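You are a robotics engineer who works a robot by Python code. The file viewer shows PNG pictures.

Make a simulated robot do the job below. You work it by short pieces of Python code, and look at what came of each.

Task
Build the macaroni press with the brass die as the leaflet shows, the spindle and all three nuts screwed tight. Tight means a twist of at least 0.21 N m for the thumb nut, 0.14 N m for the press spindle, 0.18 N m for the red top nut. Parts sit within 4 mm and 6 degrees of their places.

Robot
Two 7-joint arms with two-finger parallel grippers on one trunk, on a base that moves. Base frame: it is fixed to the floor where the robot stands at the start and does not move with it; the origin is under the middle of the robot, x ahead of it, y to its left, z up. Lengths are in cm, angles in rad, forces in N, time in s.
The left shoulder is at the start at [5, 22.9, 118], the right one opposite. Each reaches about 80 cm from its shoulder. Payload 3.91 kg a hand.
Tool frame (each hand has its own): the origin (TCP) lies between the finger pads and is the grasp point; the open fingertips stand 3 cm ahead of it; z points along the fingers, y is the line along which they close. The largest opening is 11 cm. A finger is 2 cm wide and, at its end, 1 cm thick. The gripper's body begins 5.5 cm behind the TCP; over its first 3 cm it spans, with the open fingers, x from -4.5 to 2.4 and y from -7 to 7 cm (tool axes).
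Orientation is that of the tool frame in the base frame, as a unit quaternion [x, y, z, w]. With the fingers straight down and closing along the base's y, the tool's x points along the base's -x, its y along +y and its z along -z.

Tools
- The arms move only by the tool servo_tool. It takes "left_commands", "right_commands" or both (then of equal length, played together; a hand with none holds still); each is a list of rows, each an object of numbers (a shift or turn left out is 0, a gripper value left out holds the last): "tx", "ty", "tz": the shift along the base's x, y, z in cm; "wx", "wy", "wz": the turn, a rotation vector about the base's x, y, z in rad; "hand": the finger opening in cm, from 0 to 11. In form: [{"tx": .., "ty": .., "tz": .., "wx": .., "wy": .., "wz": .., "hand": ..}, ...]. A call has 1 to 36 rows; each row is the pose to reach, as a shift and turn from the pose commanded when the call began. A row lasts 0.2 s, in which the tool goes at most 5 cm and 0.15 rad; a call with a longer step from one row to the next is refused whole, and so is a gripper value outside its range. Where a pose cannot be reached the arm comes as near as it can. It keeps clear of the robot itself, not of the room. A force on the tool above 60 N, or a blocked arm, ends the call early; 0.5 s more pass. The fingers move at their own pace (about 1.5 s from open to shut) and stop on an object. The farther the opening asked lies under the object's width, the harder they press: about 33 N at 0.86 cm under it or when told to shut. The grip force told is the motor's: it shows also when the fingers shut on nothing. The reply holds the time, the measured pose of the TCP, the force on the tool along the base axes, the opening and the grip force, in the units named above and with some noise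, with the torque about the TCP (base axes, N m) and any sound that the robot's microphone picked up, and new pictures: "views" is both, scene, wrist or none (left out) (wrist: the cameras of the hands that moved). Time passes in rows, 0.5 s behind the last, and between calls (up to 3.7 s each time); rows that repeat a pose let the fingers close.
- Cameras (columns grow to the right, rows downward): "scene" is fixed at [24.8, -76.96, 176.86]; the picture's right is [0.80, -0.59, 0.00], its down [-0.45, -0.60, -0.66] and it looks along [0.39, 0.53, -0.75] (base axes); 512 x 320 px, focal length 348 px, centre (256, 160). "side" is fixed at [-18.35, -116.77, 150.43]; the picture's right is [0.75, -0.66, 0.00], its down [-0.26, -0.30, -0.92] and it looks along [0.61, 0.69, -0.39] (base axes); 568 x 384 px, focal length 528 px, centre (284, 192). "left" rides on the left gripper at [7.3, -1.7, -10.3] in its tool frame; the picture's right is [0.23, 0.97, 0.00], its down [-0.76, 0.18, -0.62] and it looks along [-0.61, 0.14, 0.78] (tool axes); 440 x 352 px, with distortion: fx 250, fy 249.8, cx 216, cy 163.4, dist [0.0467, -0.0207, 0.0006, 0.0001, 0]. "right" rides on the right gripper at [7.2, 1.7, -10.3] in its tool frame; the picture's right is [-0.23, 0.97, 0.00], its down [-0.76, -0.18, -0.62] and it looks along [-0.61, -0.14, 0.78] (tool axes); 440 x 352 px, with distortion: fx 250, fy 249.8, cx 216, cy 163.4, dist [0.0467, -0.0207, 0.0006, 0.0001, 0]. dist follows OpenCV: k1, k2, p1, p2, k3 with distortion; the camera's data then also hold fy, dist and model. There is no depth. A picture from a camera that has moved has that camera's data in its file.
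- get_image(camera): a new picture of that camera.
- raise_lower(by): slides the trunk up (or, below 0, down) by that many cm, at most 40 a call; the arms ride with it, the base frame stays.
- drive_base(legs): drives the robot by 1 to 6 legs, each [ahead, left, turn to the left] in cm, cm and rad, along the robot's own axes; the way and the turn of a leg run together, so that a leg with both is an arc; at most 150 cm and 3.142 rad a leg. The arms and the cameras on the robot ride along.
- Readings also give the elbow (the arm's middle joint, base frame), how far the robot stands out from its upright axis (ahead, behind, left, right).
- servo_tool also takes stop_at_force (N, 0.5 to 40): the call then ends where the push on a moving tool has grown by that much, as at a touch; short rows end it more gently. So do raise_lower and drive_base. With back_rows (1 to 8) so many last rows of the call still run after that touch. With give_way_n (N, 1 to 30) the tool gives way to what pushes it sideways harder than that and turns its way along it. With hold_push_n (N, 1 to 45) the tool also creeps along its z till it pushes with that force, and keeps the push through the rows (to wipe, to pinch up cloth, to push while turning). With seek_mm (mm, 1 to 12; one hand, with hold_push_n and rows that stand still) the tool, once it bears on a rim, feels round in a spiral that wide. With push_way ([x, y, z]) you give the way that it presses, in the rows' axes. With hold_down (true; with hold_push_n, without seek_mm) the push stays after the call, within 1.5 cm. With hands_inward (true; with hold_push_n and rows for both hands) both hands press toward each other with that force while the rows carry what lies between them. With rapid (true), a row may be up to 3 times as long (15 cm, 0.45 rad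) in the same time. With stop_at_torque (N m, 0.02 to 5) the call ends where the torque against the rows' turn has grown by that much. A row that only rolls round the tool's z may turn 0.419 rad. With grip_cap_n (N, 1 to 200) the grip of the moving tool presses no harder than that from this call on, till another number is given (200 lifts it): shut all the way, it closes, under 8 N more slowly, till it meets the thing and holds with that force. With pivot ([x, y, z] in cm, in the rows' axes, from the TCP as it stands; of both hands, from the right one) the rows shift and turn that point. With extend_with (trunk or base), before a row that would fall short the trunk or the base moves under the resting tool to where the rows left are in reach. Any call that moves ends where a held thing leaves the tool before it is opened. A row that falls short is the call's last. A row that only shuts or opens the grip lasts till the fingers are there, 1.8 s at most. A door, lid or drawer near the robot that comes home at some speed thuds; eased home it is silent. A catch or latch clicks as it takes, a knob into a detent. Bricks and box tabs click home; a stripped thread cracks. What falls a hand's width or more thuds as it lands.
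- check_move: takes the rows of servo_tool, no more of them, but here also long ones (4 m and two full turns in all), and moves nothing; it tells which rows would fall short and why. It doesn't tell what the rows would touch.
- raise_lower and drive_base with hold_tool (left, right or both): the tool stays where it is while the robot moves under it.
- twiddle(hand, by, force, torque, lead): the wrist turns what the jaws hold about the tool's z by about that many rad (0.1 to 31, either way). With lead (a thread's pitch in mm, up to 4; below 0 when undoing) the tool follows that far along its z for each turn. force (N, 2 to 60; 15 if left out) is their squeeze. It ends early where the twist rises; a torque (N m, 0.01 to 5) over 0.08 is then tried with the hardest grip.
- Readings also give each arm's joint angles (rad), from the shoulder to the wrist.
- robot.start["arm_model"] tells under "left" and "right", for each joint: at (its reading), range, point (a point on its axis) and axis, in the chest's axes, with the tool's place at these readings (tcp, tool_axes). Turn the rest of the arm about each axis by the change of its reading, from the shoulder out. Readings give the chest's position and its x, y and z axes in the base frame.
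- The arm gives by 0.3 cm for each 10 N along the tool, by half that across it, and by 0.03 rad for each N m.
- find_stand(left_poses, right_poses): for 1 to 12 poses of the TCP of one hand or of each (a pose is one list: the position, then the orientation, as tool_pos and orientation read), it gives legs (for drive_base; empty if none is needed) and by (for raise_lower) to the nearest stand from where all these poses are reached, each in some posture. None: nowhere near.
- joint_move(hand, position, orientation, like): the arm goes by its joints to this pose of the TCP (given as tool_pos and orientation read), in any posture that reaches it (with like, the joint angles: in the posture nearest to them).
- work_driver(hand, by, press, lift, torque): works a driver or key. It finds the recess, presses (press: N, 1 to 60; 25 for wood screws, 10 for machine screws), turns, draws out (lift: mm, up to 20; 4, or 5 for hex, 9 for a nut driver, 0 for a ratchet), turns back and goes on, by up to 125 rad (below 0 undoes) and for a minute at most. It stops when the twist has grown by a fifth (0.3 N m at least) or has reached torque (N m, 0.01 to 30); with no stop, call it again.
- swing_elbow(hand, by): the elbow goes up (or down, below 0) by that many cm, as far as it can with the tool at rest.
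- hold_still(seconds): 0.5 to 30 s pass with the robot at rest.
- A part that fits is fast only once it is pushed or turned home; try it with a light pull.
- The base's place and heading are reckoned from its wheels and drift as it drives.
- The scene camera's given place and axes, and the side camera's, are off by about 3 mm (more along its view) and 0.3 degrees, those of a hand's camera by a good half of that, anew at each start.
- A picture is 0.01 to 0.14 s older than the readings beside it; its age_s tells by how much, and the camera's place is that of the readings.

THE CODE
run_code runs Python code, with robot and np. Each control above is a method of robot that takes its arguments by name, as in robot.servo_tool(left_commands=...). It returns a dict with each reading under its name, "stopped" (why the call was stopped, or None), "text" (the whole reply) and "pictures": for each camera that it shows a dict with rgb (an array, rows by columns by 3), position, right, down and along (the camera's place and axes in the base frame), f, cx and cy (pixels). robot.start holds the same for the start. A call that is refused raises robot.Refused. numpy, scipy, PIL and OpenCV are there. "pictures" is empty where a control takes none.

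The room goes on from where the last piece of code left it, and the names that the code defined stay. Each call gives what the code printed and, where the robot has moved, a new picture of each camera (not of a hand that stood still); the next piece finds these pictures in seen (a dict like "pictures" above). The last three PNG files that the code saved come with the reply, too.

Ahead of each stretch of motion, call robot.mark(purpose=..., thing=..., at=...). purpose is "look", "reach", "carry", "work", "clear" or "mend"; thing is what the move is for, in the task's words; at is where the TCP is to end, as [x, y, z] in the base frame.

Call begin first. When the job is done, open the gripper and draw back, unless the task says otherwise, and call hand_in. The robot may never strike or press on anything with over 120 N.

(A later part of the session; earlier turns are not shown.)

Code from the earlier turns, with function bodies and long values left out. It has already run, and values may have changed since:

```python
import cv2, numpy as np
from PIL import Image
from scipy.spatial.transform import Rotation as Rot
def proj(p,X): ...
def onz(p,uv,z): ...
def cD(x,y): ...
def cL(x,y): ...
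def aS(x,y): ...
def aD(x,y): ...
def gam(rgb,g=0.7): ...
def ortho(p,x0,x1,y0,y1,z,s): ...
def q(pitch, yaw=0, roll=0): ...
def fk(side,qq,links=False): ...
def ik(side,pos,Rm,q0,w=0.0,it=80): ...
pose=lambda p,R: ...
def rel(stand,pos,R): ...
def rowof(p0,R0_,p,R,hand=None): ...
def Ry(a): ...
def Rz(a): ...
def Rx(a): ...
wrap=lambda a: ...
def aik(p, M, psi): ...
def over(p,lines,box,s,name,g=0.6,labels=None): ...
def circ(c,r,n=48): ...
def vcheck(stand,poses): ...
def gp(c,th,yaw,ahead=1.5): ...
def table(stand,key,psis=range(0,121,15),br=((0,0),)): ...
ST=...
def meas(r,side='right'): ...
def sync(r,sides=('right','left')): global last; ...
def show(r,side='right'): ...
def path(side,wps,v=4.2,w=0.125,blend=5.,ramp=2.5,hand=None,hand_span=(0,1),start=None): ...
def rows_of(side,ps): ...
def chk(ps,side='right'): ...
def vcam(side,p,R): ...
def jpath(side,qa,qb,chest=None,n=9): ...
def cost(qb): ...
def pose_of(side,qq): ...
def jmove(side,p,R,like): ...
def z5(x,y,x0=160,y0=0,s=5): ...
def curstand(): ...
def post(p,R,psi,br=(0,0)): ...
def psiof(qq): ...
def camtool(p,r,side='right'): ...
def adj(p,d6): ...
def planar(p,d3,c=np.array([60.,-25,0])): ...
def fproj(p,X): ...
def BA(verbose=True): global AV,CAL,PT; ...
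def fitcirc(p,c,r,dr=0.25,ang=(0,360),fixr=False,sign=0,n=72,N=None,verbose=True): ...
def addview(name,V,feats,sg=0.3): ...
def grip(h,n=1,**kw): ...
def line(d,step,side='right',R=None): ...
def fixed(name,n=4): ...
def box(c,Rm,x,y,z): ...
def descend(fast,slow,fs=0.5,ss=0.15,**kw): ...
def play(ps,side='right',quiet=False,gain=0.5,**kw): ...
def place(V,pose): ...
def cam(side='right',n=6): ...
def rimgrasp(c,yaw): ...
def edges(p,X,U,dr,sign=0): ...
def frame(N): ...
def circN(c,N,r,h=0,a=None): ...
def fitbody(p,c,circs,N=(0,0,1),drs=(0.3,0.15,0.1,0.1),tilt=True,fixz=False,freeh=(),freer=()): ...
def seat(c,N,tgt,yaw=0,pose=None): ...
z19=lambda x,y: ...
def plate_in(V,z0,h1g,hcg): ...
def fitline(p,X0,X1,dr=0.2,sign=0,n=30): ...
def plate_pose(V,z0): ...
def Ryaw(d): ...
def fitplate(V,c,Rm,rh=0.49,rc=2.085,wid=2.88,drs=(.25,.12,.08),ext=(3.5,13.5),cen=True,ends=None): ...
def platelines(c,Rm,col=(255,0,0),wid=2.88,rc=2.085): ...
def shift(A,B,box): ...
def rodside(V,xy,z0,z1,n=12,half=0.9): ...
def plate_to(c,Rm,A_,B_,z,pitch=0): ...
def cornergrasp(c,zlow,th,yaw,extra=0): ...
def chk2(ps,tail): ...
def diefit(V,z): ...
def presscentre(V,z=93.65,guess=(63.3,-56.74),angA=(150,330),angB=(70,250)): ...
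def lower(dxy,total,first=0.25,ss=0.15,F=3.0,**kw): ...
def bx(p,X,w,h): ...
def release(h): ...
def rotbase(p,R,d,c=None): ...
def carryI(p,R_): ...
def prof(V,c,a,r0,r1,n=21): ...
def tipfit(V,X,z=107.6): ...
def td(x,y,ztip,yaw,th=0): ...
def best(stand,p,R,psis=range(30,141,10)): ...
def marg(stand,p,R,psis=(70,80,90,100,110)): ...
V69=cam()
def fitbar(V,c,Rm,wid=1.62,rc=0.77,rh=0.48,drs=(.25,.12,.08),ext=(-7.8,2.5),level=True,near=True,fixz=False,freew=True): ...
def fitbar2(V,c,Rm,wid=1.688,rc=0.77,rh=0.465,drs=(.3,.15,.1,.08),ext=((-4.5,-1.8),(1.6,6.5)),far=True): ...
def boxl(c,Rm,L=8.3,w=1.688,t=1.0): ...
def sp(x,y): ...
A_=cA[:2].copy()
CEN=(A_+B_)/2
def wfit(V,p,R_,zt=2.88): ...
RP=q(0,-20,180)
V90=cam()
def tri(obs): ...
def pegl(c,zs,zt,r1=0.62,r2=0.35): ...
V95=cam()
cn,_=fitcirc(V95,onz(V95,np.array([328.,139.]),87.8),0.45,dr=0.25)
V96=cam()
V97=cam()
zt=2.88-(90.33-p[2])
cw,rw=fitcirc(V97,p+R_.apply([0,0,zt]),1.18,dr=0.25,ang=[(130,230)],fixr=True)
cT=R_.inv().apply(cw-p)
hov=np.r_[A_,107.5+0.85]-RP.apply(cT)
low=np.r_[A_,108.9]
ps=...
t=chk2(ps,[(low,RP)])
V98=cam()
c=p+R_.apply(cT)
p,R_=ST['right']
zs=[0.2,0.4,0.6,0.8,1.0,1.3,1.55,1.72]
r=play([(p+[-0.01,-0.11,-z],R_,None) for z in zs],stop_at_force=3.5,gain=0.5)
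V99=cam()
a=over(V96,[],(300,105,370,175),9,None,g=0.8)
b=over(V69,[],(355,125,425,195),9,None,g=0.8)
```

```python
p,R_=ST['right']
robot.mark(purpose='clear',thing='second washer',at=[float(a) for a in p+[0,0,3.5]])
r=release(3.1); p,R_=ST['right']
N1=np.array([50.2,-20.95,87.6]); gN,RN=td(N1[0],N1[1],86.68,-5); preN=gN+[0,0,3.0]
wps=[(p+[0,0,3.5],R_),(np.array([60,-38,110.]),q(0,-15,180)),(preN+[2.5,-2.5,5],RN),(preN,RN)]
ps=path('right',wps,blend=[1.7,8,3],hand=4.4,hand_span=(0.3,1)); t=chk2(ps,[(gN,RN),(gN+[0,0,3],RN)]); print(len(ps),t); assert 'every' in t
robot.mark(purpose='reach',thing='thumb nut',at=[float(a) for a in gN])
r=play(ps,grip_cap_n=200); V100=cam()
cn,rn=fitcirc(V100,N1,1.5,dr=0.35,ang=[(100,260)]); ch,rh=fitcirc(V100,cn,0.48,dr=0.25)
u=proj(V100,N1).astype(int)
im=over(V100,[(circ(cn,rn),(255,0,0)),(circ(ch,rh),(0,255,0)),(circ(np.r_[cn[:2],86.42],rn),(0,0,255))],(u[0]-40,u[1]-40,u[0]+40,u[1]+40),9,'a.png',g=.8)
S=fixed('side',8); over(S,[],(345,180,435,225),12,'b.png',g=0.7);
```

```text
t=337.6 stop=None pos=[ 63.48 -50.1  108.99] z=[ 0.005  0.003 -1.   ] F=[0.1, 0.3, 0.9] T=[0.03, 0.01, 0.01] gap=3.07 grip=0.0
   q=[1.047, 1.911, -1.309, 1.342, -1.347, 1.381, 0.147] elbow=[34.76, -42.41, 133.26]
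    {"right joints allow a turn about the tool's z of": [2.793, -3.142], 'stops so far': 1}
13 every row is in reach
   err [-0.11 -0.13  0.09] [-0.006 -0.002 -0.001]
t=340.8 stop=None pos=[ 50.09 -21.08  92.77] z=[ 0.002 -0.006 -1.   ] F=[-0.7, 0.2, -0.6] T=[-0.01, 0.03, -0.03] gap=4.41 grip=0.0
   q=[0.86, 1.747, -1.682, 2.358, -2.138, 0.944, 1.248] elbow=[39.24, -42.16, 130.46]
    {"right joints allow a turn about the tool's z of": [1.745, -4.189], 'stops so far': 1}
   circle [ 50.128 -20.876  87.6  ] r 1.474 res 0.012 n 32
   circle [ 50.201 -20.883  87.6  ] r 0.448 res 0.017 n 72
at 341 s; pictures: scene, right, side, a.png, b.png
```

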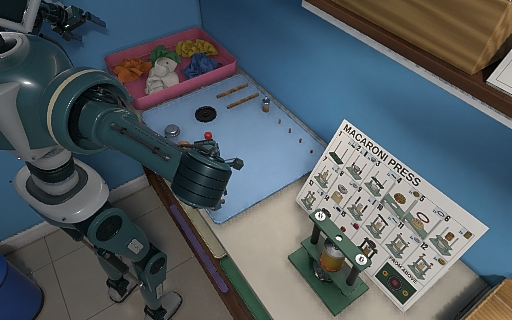

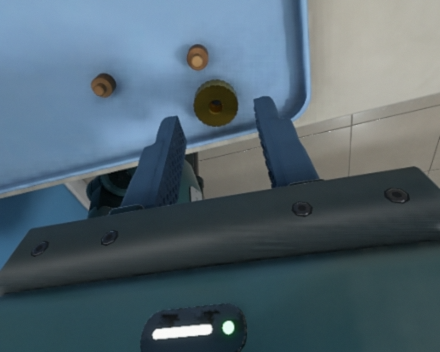

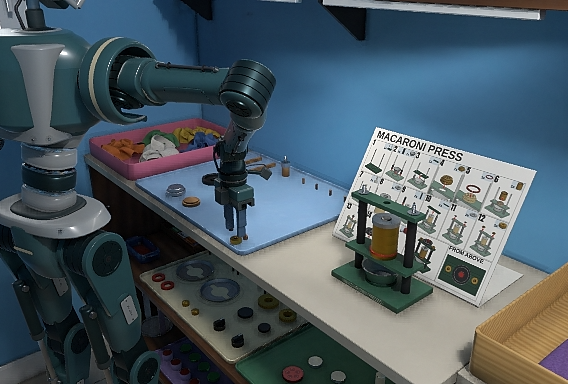

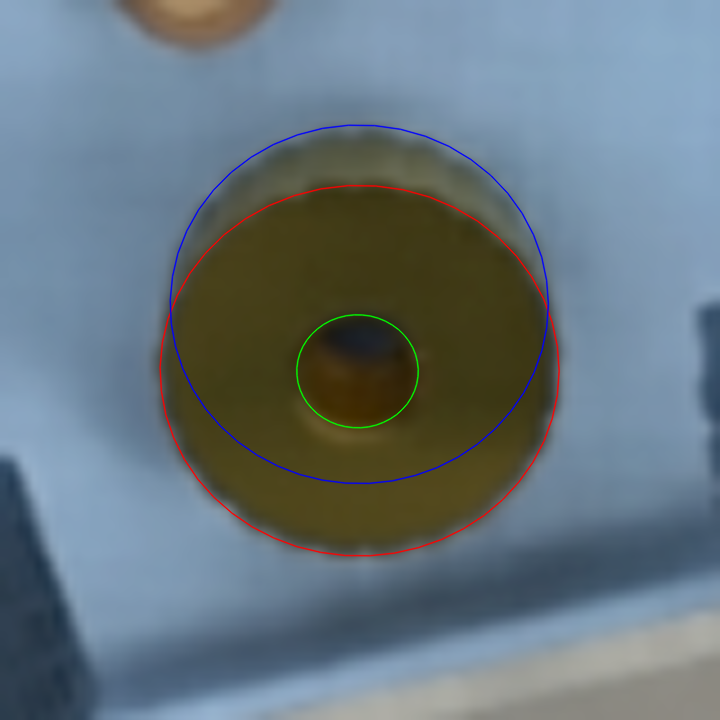

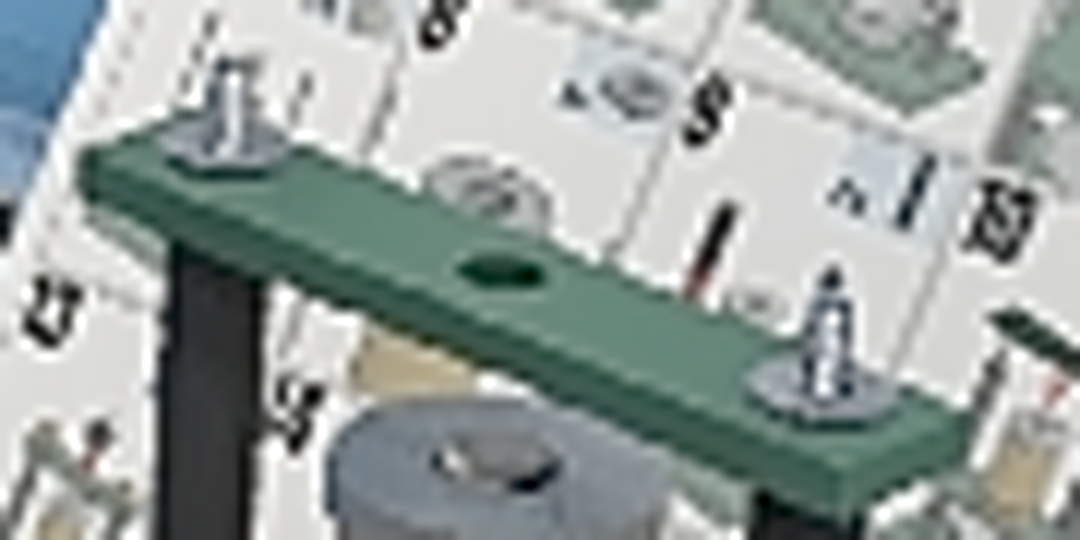

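```python
p,R_=ST['right']; g2=np.r_[50.14,-20.88,89.68]
r=play(path('right',[(g2+[0,0,0.7],RN)],v=1.5,hand=4.0))
V101=cam(); p,R_=ST['right']; cn,rn=fitcirc(V101,[50.14,-20.88,87.58],1.47,dr=0.25,ang=[(110,250)]); ch,rh=fitcirc(V101,cn,0.47,dr=0.15); print(R_.inv().apply(cn-p))
g2[:2]=cn[:2]
r=play([(p+(g2-p)*k,RN,None) for k in (0.4,0.75,1)],stop_at_force=4)
r=grip(2.2); V102=cam(); p,R_=ST['right']
cn,rn=fitcirc(V102,np.r_[p[:2],87.58],1.47,dr=0.25,ang=[(130,220)],fixr=True); ch,rh=fitcirc(V102,cn,0.47,dr=0.15); cT=R_.inv().apply(cn-p); print(cT,R_.inv().apply(ch-p))
over(V102,[(circ(cn,1.47),(255,0,0)),(circ(ch,rh),(0,255,0)),(circ(np.r_[cn[:2],86.42],1.47),(0,0,255))],(180,90,260,165),9,'a.png',g=0.7);
```

```text
err [-0.09  0.07 -0.05] [-0.006  0.    -0.001]
t=342.0 stop=None pos=[ 50.05 -20.81  90.33] z=[-0.    -0.006 -1.   ] F=[0.0, -0.6, -0.1] T=[-0.02, 0.01, 0.0] gap=3.97 grip=0.2
   q=[0.827, 1.682, -1.719, 2.306, -2.208, 0.902, 1.302] elbow=[40.74, -41.61, 128.94]
    {"right joints allow a turn about the tool's z of": [1.745, -4.189], 'stops so far': 1}
   circle [ 50.105 -20.867  87.58 ] r 1.494 res 0.009 n 28
   circle [ 50.164 -20.864  87.58 ] r 0.46 res 0.01 n 72
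[0.011 0.013 2.775]
   err [ 0.095 -0.113 -0.09 ] [ 0.006 -0.     0.001]
t=343.0 stop=None pos=[ 50.2  -20.98  89.59] z=[ 0.     0.006 -1.   ] F=[0.5, 0.4, 0.3] T=[0.0, -0.01, 0.01] gap=3.97 grip=0.1
   q=[0.817, 1.669, -1.728, 2.279, -2.21, 0.871, 1.297] elbow=[40.86, -41.53, 128.86]
    {"right joints allow a turn about the tool's z of": [1.745, -4.189], 'stops so far': 1}
t=344.1 stop=None pos=[ 50.19 -20.98  89.59] z=[ 0.     0.006 -1.   ] F=[0.0, -0.6, 0.4] T=[-0.01, -0.03, 0.0] gap=2.86 grip=22.5
   q=[0.817, 1.669, -1.728, 2.279, -2.21, 0.869, 1.299] elbow=[40.86, -41.53, 128.86]
    {"right joints allow a turn about the tool's z of": [1.745, -4.189], 'stops so far': 1}
   circle [ 50.021 -20.861  87.58 ] r 1.47 res 0.013 n 18
   circle [ 50.108 -20.895  87.58 ] r 0.469 res 0.027 n 72
[-0.136 -0.045  2.055] [-0.047 -0.018  2.055]
at 344 s; pictures: scene, right, side, a.png
```

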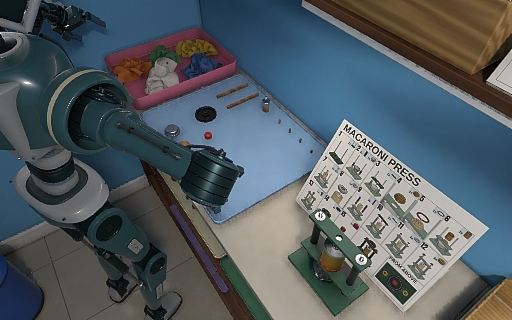

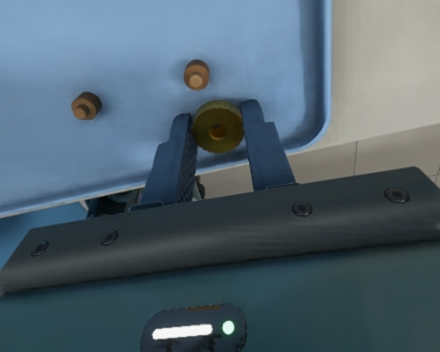

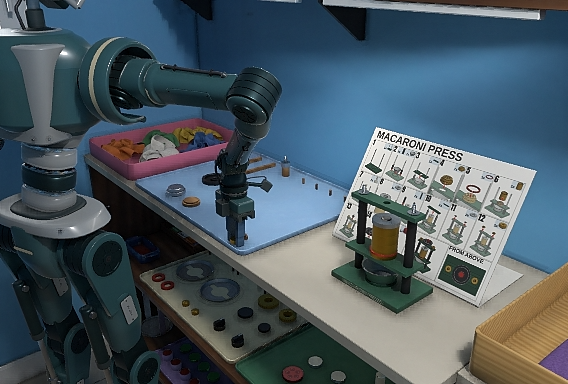

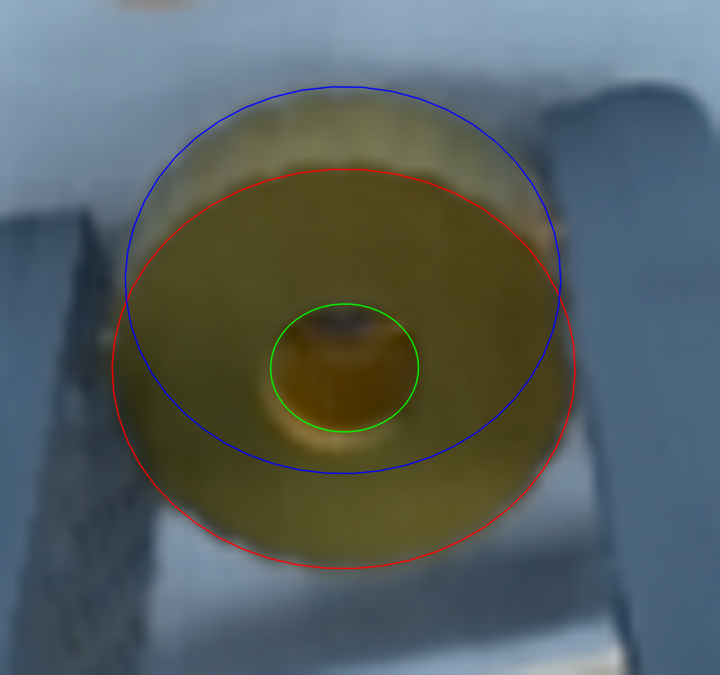

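```python
p,R_=ST['right']; cT=np.array([-0.11,-0.01,2.03]); bT=cT+[0,0,1.15]
A_=np.array([63.47,-50.13]); RP=q(0,-20,180)
hov=np.r_[A_,107.5+0.7]-RP.apply(bT); low=np.r_[A_,105.9]-RP.apply(bT)
ps=path('right',[(p+[0.5,-0.2,4],R_),(np.array([59,-36,108.]),q(0,-14,180)),(hov+[-0.3,4.5,1.4],RP),(hov,RP)],v=2.8,w=0.08,blend=[2.5,8,3],ramp=3)
t=chk2(ps,[(low,RP)]); print(len(ps),t); assert 'every' in t
robot.mark(purpose='carry',thing='thumb nut onto the near rod',at=[float(a) for a in hov-[0,0,1]])
r=play(ps); V103=cam(); p,R_=ST['right']; c=p+R_.apply(cT); print(c)
cn,rn=fitcirc(V103,c,1.47,dr=0.25,ang=[(115,205)],fixr=True); print(R_.inv().apply(cn-p))
cc,rc_=fitcirc(V103,np.r_[CEN,105.68],0.77,dr=0.3); print('A from the middle hole',cc[:2]+[0.235,6.585])
a=over(V103,[(circ(c,1.47),(255,0,0)),(circ(cc,rc_),(255,255,0)),(circ(np.r_[A_,107.5],.3),(0,255,0)),(circ(np.r_[A_,105.9],1.19),(0,255,0))],(180,30,350,160),7,'a.png',g=0.7);
over(V103,[],(185,80,255,160),9,'b.png',g=0.6);
```

```text
19 every row is in reach
   err [ 0.02  -0.053  0.01 ] [ 0.002 -0.     0.001]
t=348.4 stop=None pos=[ 63.59 -50.23 111.39] z=[ 0.     0.002 -1.   ] F=[0.4, 0.1, -0.4] T=[-0.01, -0.02, -0.02] gap=2.86 grip=22.1
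   q=[1.044, 1.916, -1.22, 1.332, -1.367, 1.468, 0.15] elbow=[34.84, -42.29, 133.38]
    {"right joints allow a turn about the tool's z of": [2.793, -3.142], 'stops so far': 1}
[ 63.48  -50.155 109.355]
   circle [ 63.482 -50.133 109.355] r 1.47 res 0.008 n 18
[-0.116 -0.031  2.03 ]
   circle [ 63.205 -56.554 105.68 ] r 0.594 res 0.04 n 72
A from the middle hole [ 63.44  -49.969]
at 348 s; pictures: scene, right, side, a.png, b.png
```

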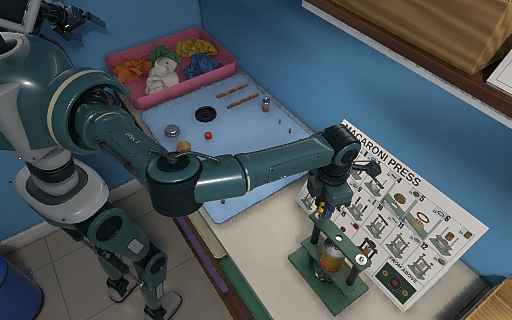

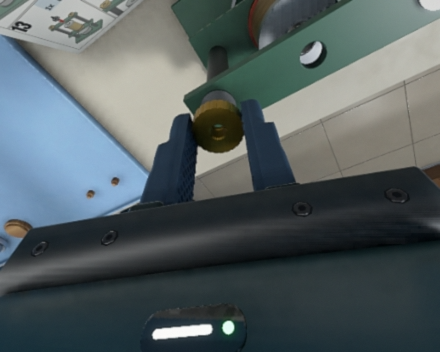

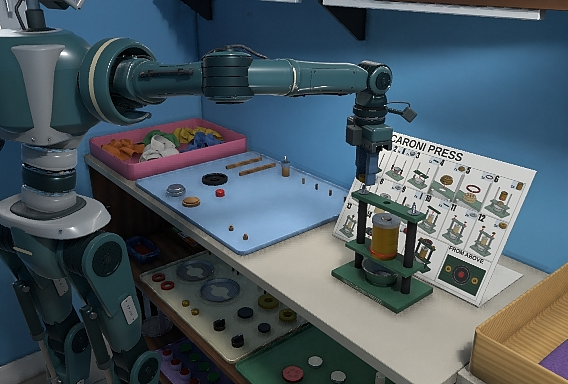

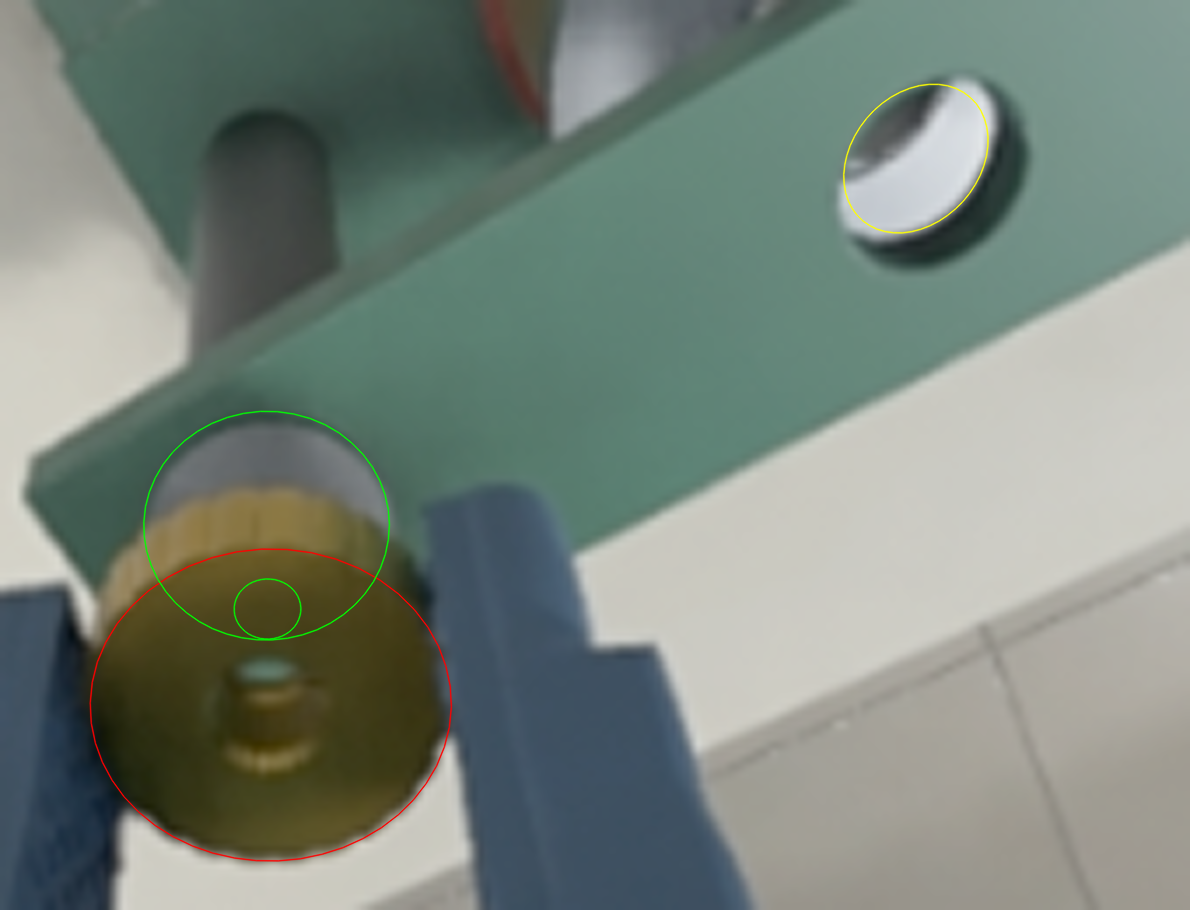

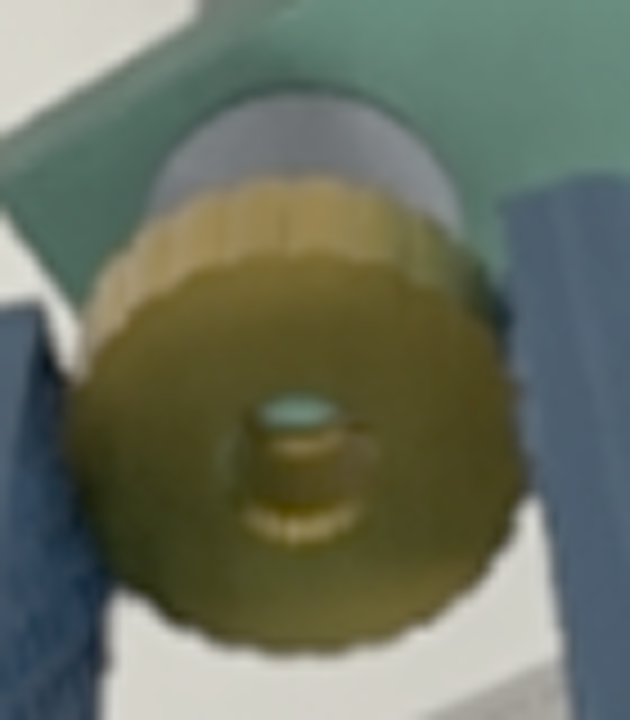

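```python
def barref(V):
    c,_=fitcirc(V,np.r_[CEN+[0,-0.1],105.68],0.77,dr=0.14,ang=[(150,300)],sign=1,fixr=True,verbose=False); return c
ims=[]
for V in (V98,V103):
    c=barref(V); print(c)
    Rm=Rot.from_euler('z',-92.04,degrees=True)
    ims.append(over(V,boxl(c,Rm,L=8.35,t=0.9)[:1]+[(circ(c,0.77),(255,255,0))],(175,30,345,135),7,None,g=0.8))
Image.fromarray(np.vstack(ims)).save('a.png')
S=fixed('side',8); print(rodside(S,A_,96,103,half=1.6))
over(S,[(circ(p+R_.apply(cT),1.47),(255,0,0)),(np.r_[A_,107.5],(0,255,0))],(345,165,385,205),20,'b.png',g=0.7);
```

```text
[ 63.143 -56.696 105.68 ]
[ 62.982 -56.644 105.68 ]
(array([0.027, 1.884]), array([-0.631,  0.776,  0.   ]))
at 348 s; pictures: a.png, b.png
```

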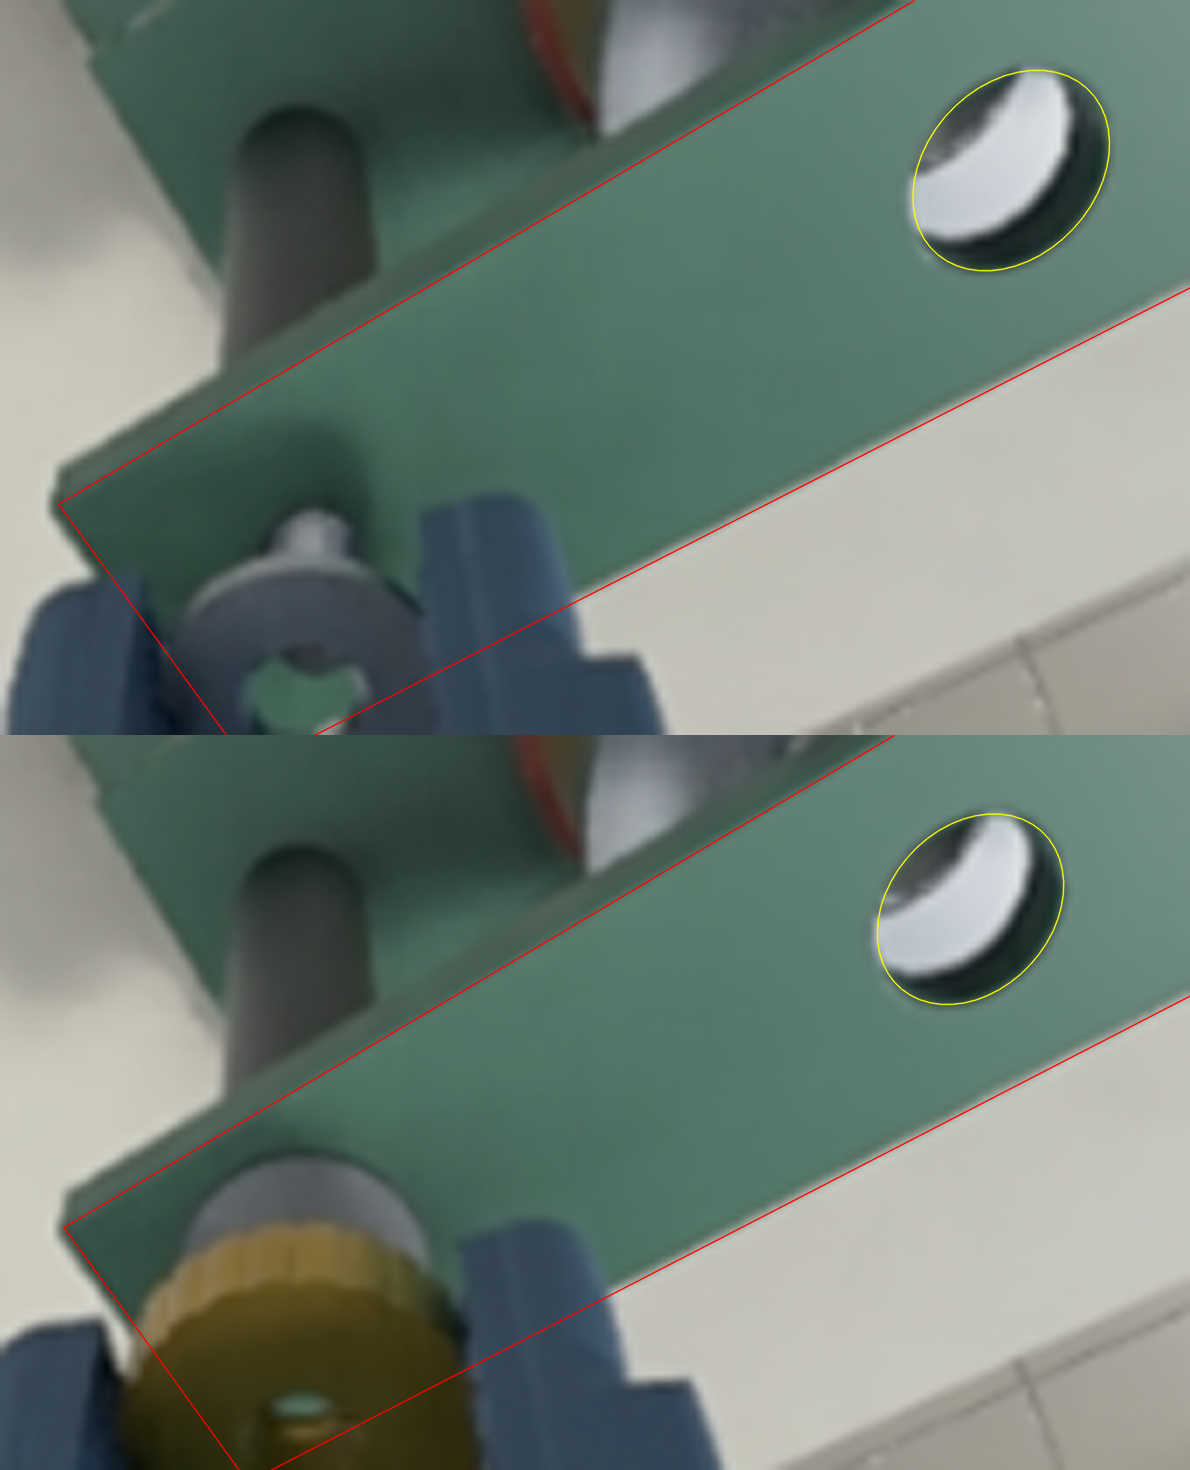

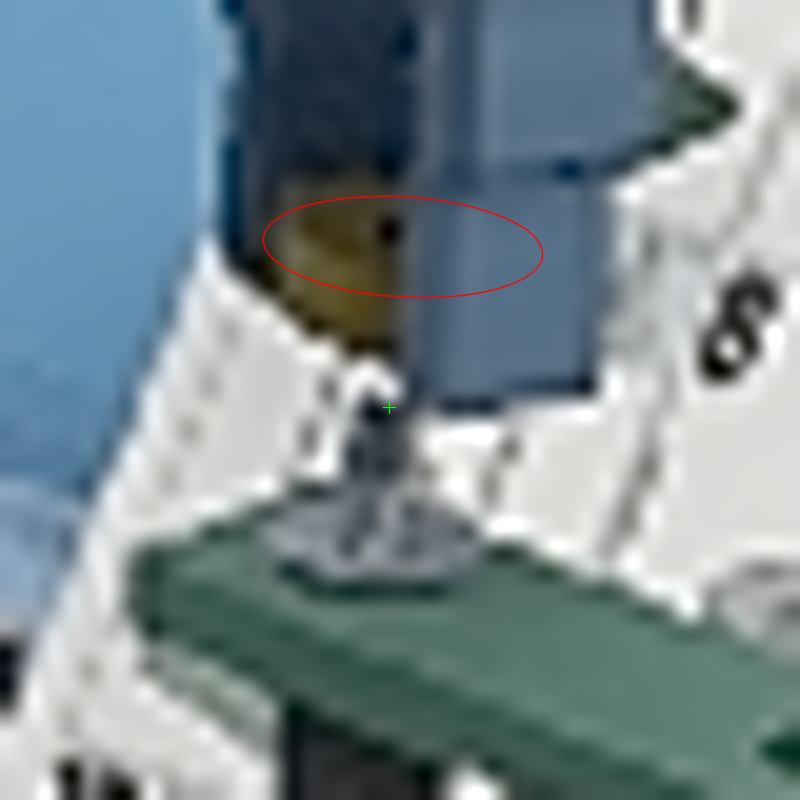

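```python
p,R_=ST['right']
zs=[0.15,0.3,0.45,0.6,0.75,0.9,1.05,1.2,1.35,1.5,1.65,1.8,2.0,2.2,2.4,2.55]
r=play([(p+[-0.17,0.04,-z],R_,None) for z in zs],stop_at_force=4,gain=0)
V104=cam(); p,R_=ST['right']; print('nut bottom',p+R_.apply(bT)); cn,rn=fitcirc(V104,p+R_.apply(cT),1.47,dr=0.25,ang=[(115,205)],fixr=True); print(R_.inv().apply(cn-p), barref(V104))
over(V104,[],(185,80,255,160),9,'a.png',g=0.6);
S=fixed('side',8); over(S,[],(345,165,385,205),20,'b.png',g=0.7);
```

```text
t=351.4 stop=stopped in row 12 (right hand): the force on the tool changed by as much as was asked; the commanded pose now lies on the row's line, as far along as the tool got pos=[ 63.45 -50.21 109.67] z=[ 0.     0.002 -1.   ] F=[-0.5, 0.1, 0.6] T=[0.03, 0.02, 0.01] gap=2.87 grip=22.3
   q=[1.037, 1.92, -1.272, 1.347, -1.349, 1.41, 0.15] elbow=[34.57, -42.47, 133.06]
    {"right joints allow a turn about the tool's z of": [2.793, -3.142], 'stops so far': 1, 'stopped in row 12 (right hand)': "the force on the tool changed by as much as was asked; the commanded pose now lies on the row's line, as far along as the tool got"}
nut bottom [ 63.351 -50.157 106.49 ]
   circle [ 63.334 -50.13  107.64 ] r 1.47 res 0.007 n 18
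[-0.136 -0.032  2.03 ] [ 63.131 -56.735 105.68 ]
at 351 s; pictures: scene, right, side, a.png, b.png
```

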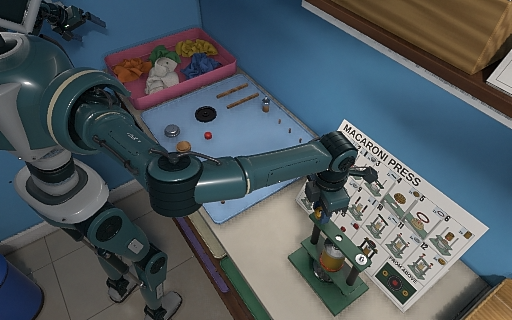

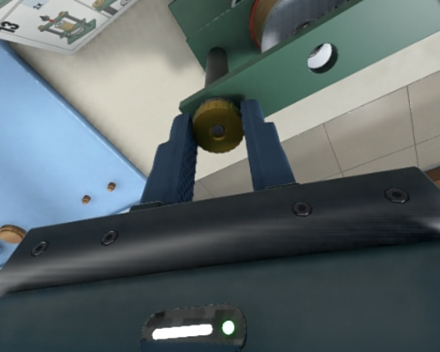

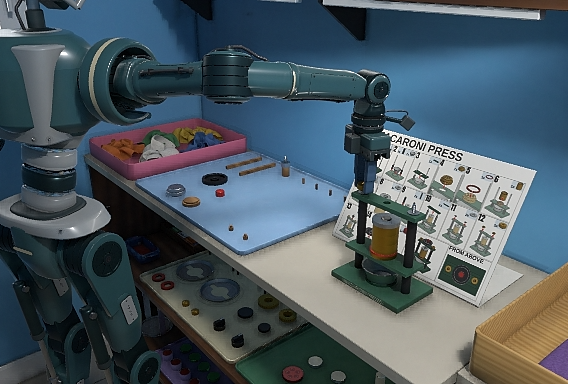

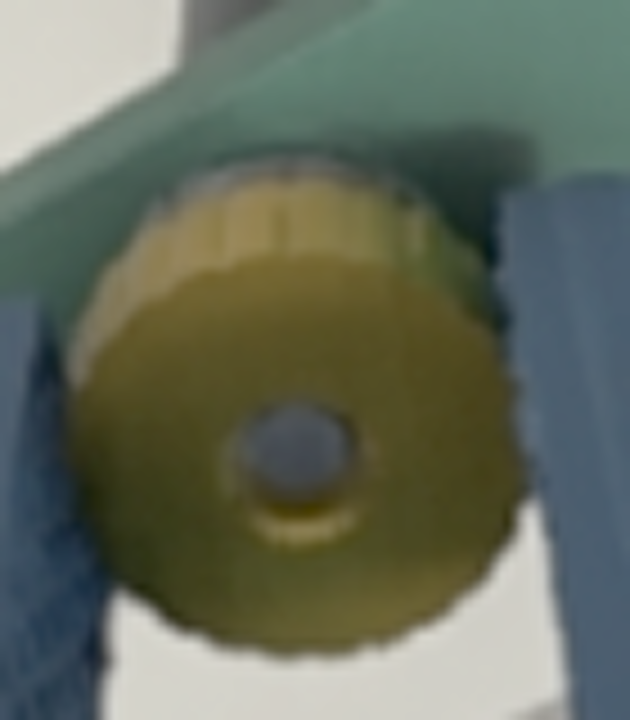

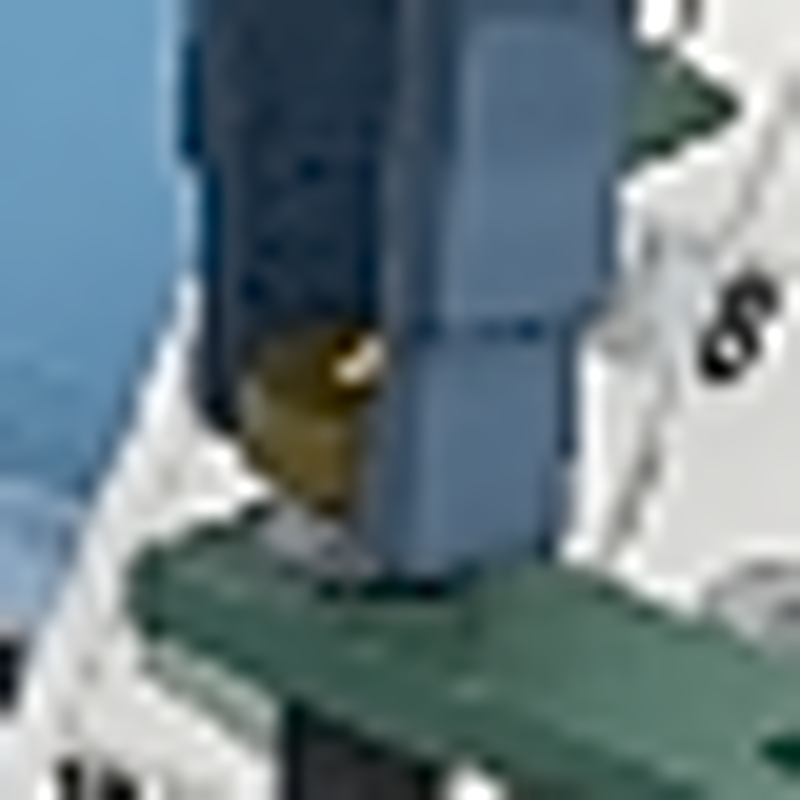

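```python
p,R_=ST['right']; d=R_.apply([-0.125,-0.02,0])+[0,0,0.15]
robot.mark(purpose='work',thing='thumb nut on the near rod',at=[float(a) for a in p+d-[0,0,0.6]])
r=play([(p,R_,3.7),(p+d,R_,3.7)])
V105=cam(); p,R_=ST['right']; cn,rn=fitcirc(V105,[63.33,-50.13,107.64],1.47,dr=0.25,ang=[(100,220)],fixr=True); print(R_.inv().apply(cn-p))
r=robot.twiddle(hand='right',by=6.3,force=15,torque=0.3,lead=1.5); sync(r,('right',)); show(r); print(r['text'][-500:])
V106=cam(); p,R_=ST['right']
a=over(V105,[],(185,80,255,160),9,None,g=0.6); b=over(V106,[],(185,80,255,160),9,None,g=0.6); Image.fromarray(np.hstack([a,b])).save('a.png')
S2=fixed('side',8); Image.fromarray(np.hstack([over(S,[],(345,170,385,205),16,None,g=0.7),over(S2,[],(345,170,385,205),16,None,g=0.7)])).save('b.png')
```

```text
err [0.031 0.209 0.07 ] [0. 0. 0.]
t=352.4 stop=None pos=[ 63.37 -49.94 109.89] z=[ 0.     0.002 -1.   ] F=[-0.5, 0.1, 0.2] T=[-0.01, 0.03, -0.01] gap=3.64 grip=0.1
   q=[1.037, 1.923, -1.269, 1.351, -1.349, 1.414, 0.154] elbow=[34.65, -42.72, 133.2]
    {"right joints allow a turn about the tool's z of": [2.793, -3.142], 'stops so far': 1}
   circle [ 63.263 -50.002 107.64 ] r 1.47 res 0.009 n 24
[-0.1   -0.004  2.215]
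t=377.8 stop=None pos=[ 63.36 -50.15 109.72] z=[-0.004  0.003 -1.   ] F=[-0.5, 0.5, -1.3] T=[-0.01, -0.04, -0.01] gap=4.46 grip=0.0
   q=[0.588, 1.991, -1.084, 1.344, -1.101, 1.244, 0.108] elbow=[36.43, -40.99, 137.78]
    {'stops so far': 1, 'fingers rolled': 6.301, 'strokes': 4}
e: [0.24, 0.32, -0.12]
right_ft_torque: [-0.01, -0.04, -0.01]
right_finger_gap: 4.46
right_finger_force: 0.0
right_joint angles: [0.588, 1.991, -1.084, 1.344, -1.101, 1.244, 0.108]
right_elbow: [36.43, -40.99, 137.78]
trunk travel left (down, up): [-50.1, 0.2]
robot x, y, heading: [17.85, 7.52, 0.365]
stands out: [50.0, 29.5, 48.8, 79.0]
chest position: [17.89, 7.53, 127.9]
chest axes: [[0.933, 0.3598, 0.0], [-0.3598, 0.933, 0.0], [0.0, 0.0, 1.0]]
stops so far: 1
fingers rolled: 6.301
strokes: 4
at 378 s; pictures: scene, right, side, a.png, b.png
```

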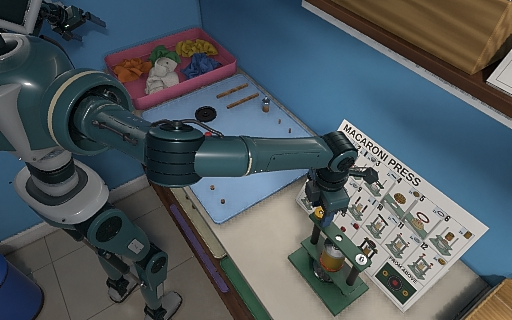

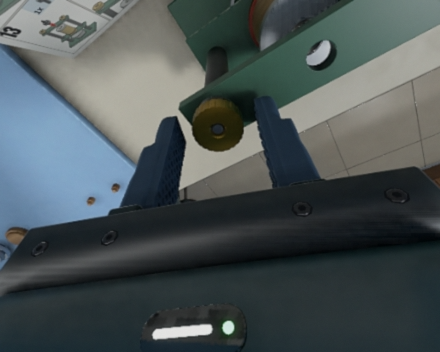

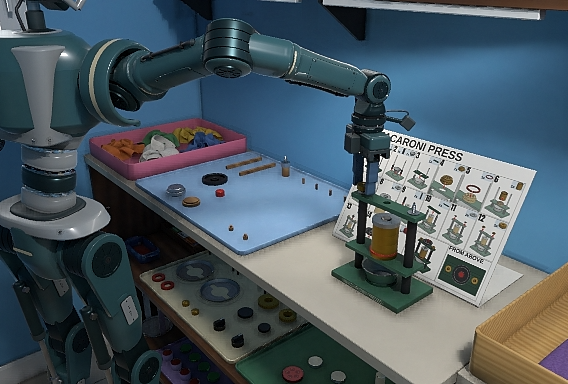

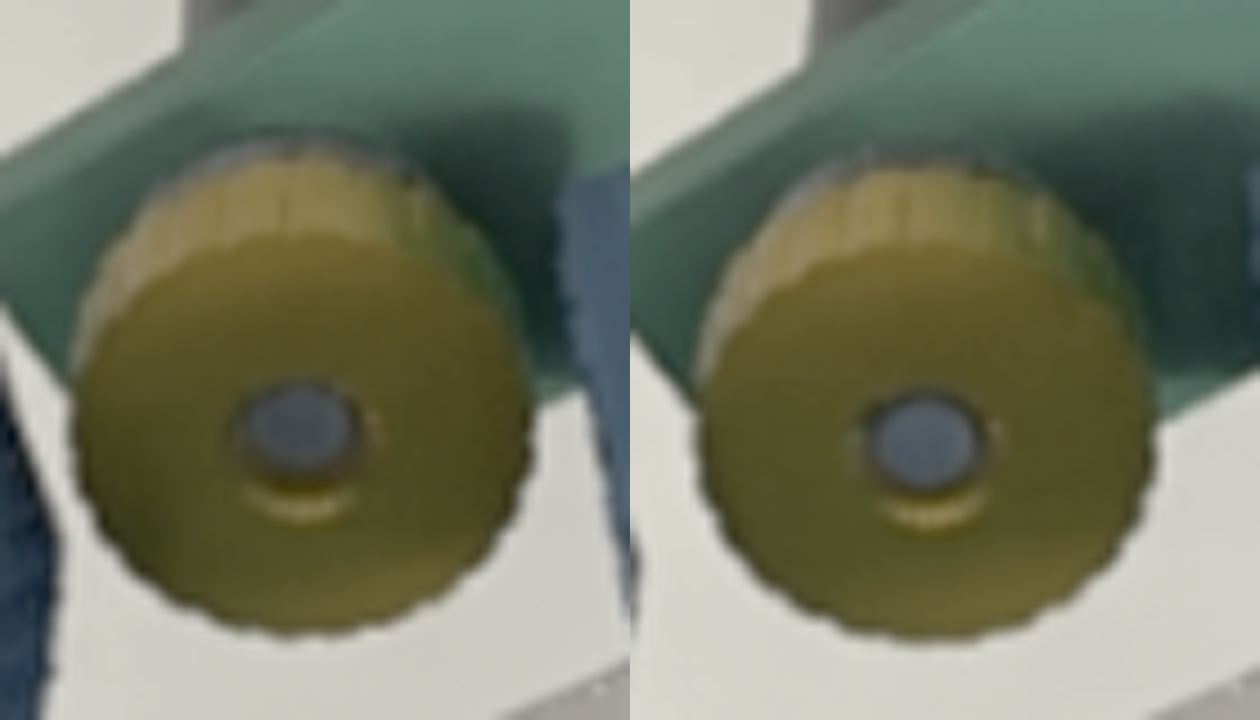

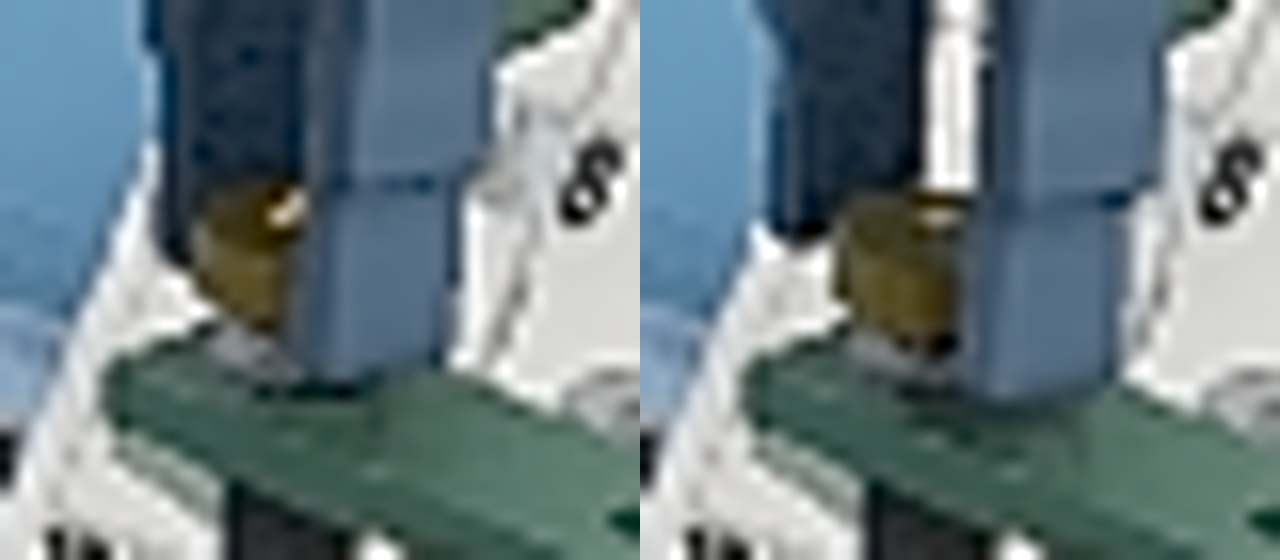

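```python
r=robot.twiddle(hand='right',by=31,force=15,torque=0.31,lead=1.25); sync(r,('right',)); show(r); print(r['text'][-400:])
V107=cam(); p,R_=ST['right']; print(barref(V107))
a=over(V106,[],(185,80,255,160),9,None,g=0.6); b=over(V107,[],(185,80,255,160),9,None,g=0.6); Image.fromarray(np.hstack([a,b])).save('a.png')
S3=fixed('side',8); Image.fromarray(np.hstack([over(S2,[],(345,170,385,205),16,None,g=0.7),over(S3,[],(345,170,385,205),16,None,g=0.7)])).save('b.png')
```

```text
t=437.3 stop=None pos=[ 63.4  -50.02 109.45] z=[ 0.011  0.014 -1.   ] F=[0.2, 0.1, 0.6] T=[0.0, 0.02, 0.0] gap=4.44 grip=0.1
   q=[-0.553, 2.365, -1.105, 1.344, 0.278, 0.918, 3.005] elbow=[49.99, -29.06, 145.32]
    {'stops so far': 1, 'fingers rolled': 19.373, 'strokes': 7}
ce: 0.1
right_joint angles: [-0.553, 2.365, -1.105, 1.344, 0.278, 0.918, 3.005]
right_elbow: [49.99, -29.06, 145.32]
trunk travel left (down, up): [-49.9, 0.4]
robot x, y, heading: [17.85, 7.52, 0.365]
stands out: [50.0, 29.5, 48.8, 75.0]
chest position: [17.89, 7.54, 127.9]
chest axes: [[0.933, 0.3598, 0.0], [-0.3598, 0.933, 0.0], [0.0, 0.0, 1.0]]
stops so far: 1
fingers rolled: 19.373
strokes: 7
[ 63.115 -56.871 105.68 ]
at 437 s; pictures: scene, right, side, a.png, b.png
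```

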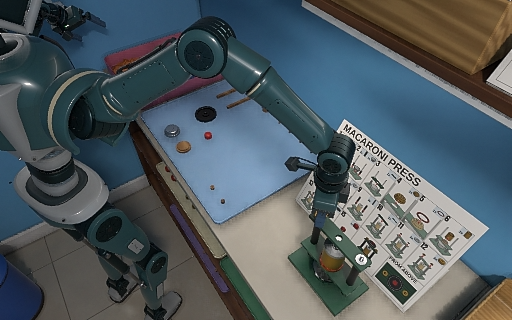

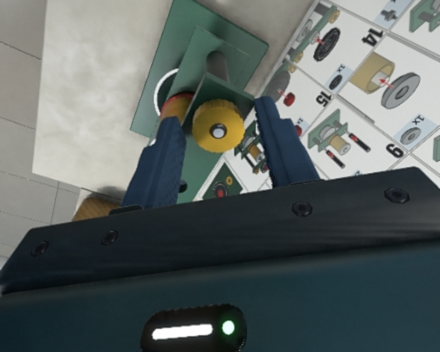

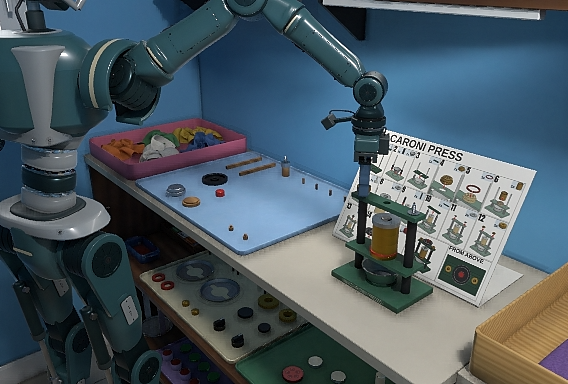

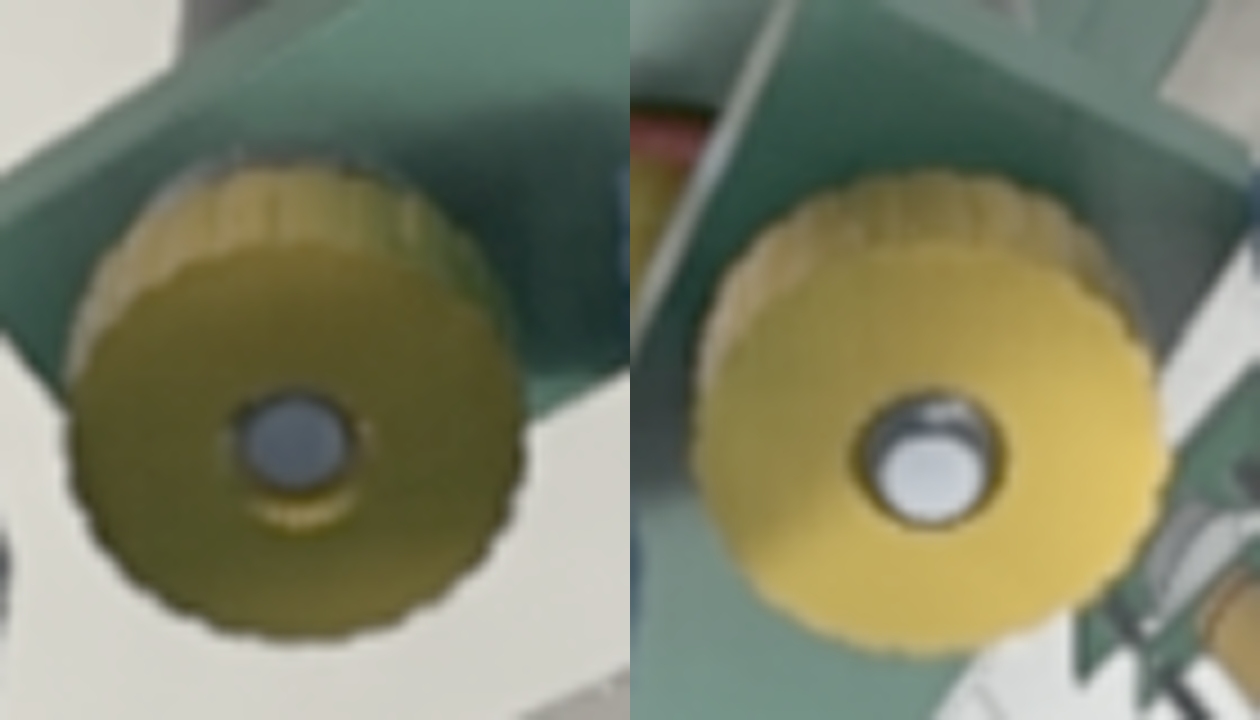

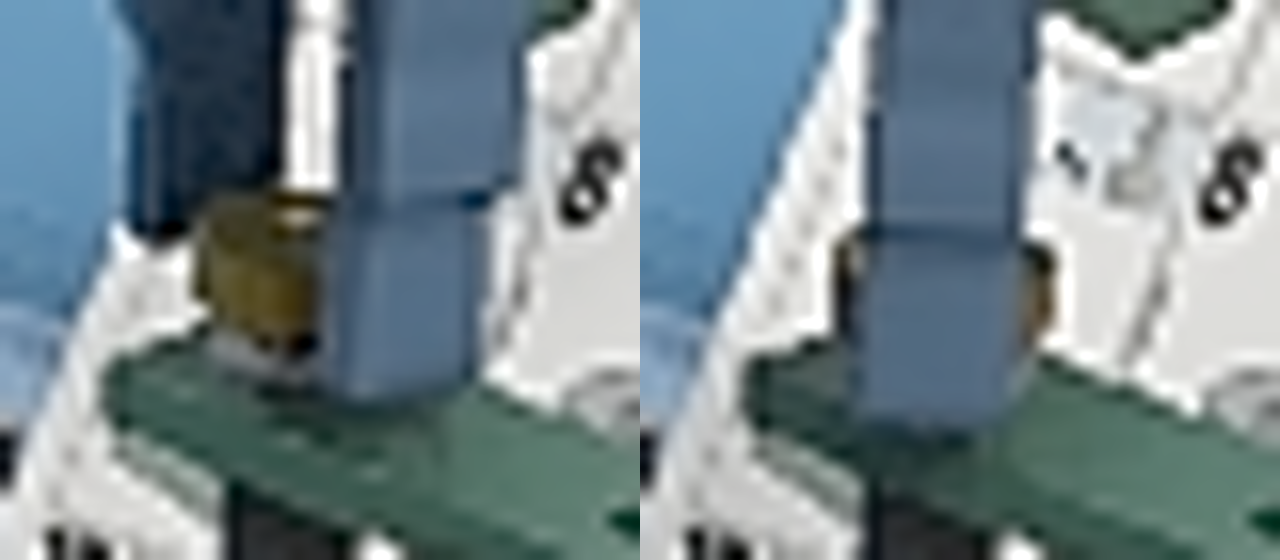

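```python
p,R_=ST['right']; hd=np.degrees(np.arctan2(R_.as_matrix()[1,0],R_.as_matrix()[0,0])); print(hd, r['text'][:80], [k for k in r if not k.startswith(('left','right'))])
def roll_rows(tot,step=0.4,hand=None):
    n=int(np.ceil(abs(tot)/step))+1; t=np.r_[0.5,np.ones(n-2),0.5]; a=np.cumsum(t)/t.sum()*tot
    return [dict(wz=float(-x),**({} if hand is None else {'hand':hand})) for x in a]   # + is the tightening way
for tot in (-4.0,-5.5):
    print(tot,robot.check_move(right_commands=roll_rows(tot))['text'][:300])
table(curstand(),{'now':(p,q(0,hd,180)),'m20':(p,q(0,-20,180)),'p60':(p,q(0,60,180))},psis=range(90,211,15),br=((1,0),))
for psi in (110,150,190): print(psi,post(p,q(0,-20,180),psi,(1,0)).round(2),post(p,q(0,60,180),psi,(1,0)).round(2))
```

```text
128.153825760252 time_s: 437.3
left_tool_pos: [46.5, 56.27, 113.32]
left_orientation: [-0.483, 0. ['stopped', 'text', 'time_s', 'trunk travel left (down, up)', 'robot x, y, heading', 'stands out', 'chest position', 'chest axes', 'stops so far', 'fingers rolled', 'strokes', 'pictures']
-4.0 every row is in reach
-5.5 every row is in reach
(17.89, 7.54, np.float64(21.088521039655852), 127.9) sh [ 31. -12. 128.] psi: [90, 105, 120, 135, 150, 165, 180, 195, 210]
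now     s1+ 0.4 0.6 0.5 0.4 0.3 0.1 j7  j7  0.1
m20     s1+ 0.4 0.6 0.6 0.5 0.4 0.3 0.3 0.2 0.1
p60     s1+ 0.4 0.6 0.6 0.5 0.4 0.3 0.3 0.2 0.1
110 [ 0.91  1.94 -1.22  1.35 -1.29  1.36  0.14] [ 0.91  1.94 -1.22  1.35 -1.29  1.36 -1.25]
150 [ 0.05  2.15 -1.    1.35 -0.64  1.   -0.12] [ 0.05  2.15 -1.    1.35 -0.64  1.   -1.52]
190 [-0.53  2.37 -1.09  1.35  0.22  0.9  -0.65] [-0.53  2.37 -1.09  1.35  0.22  0.9  -2.05]
at 437 s; pictures: scene, side
```

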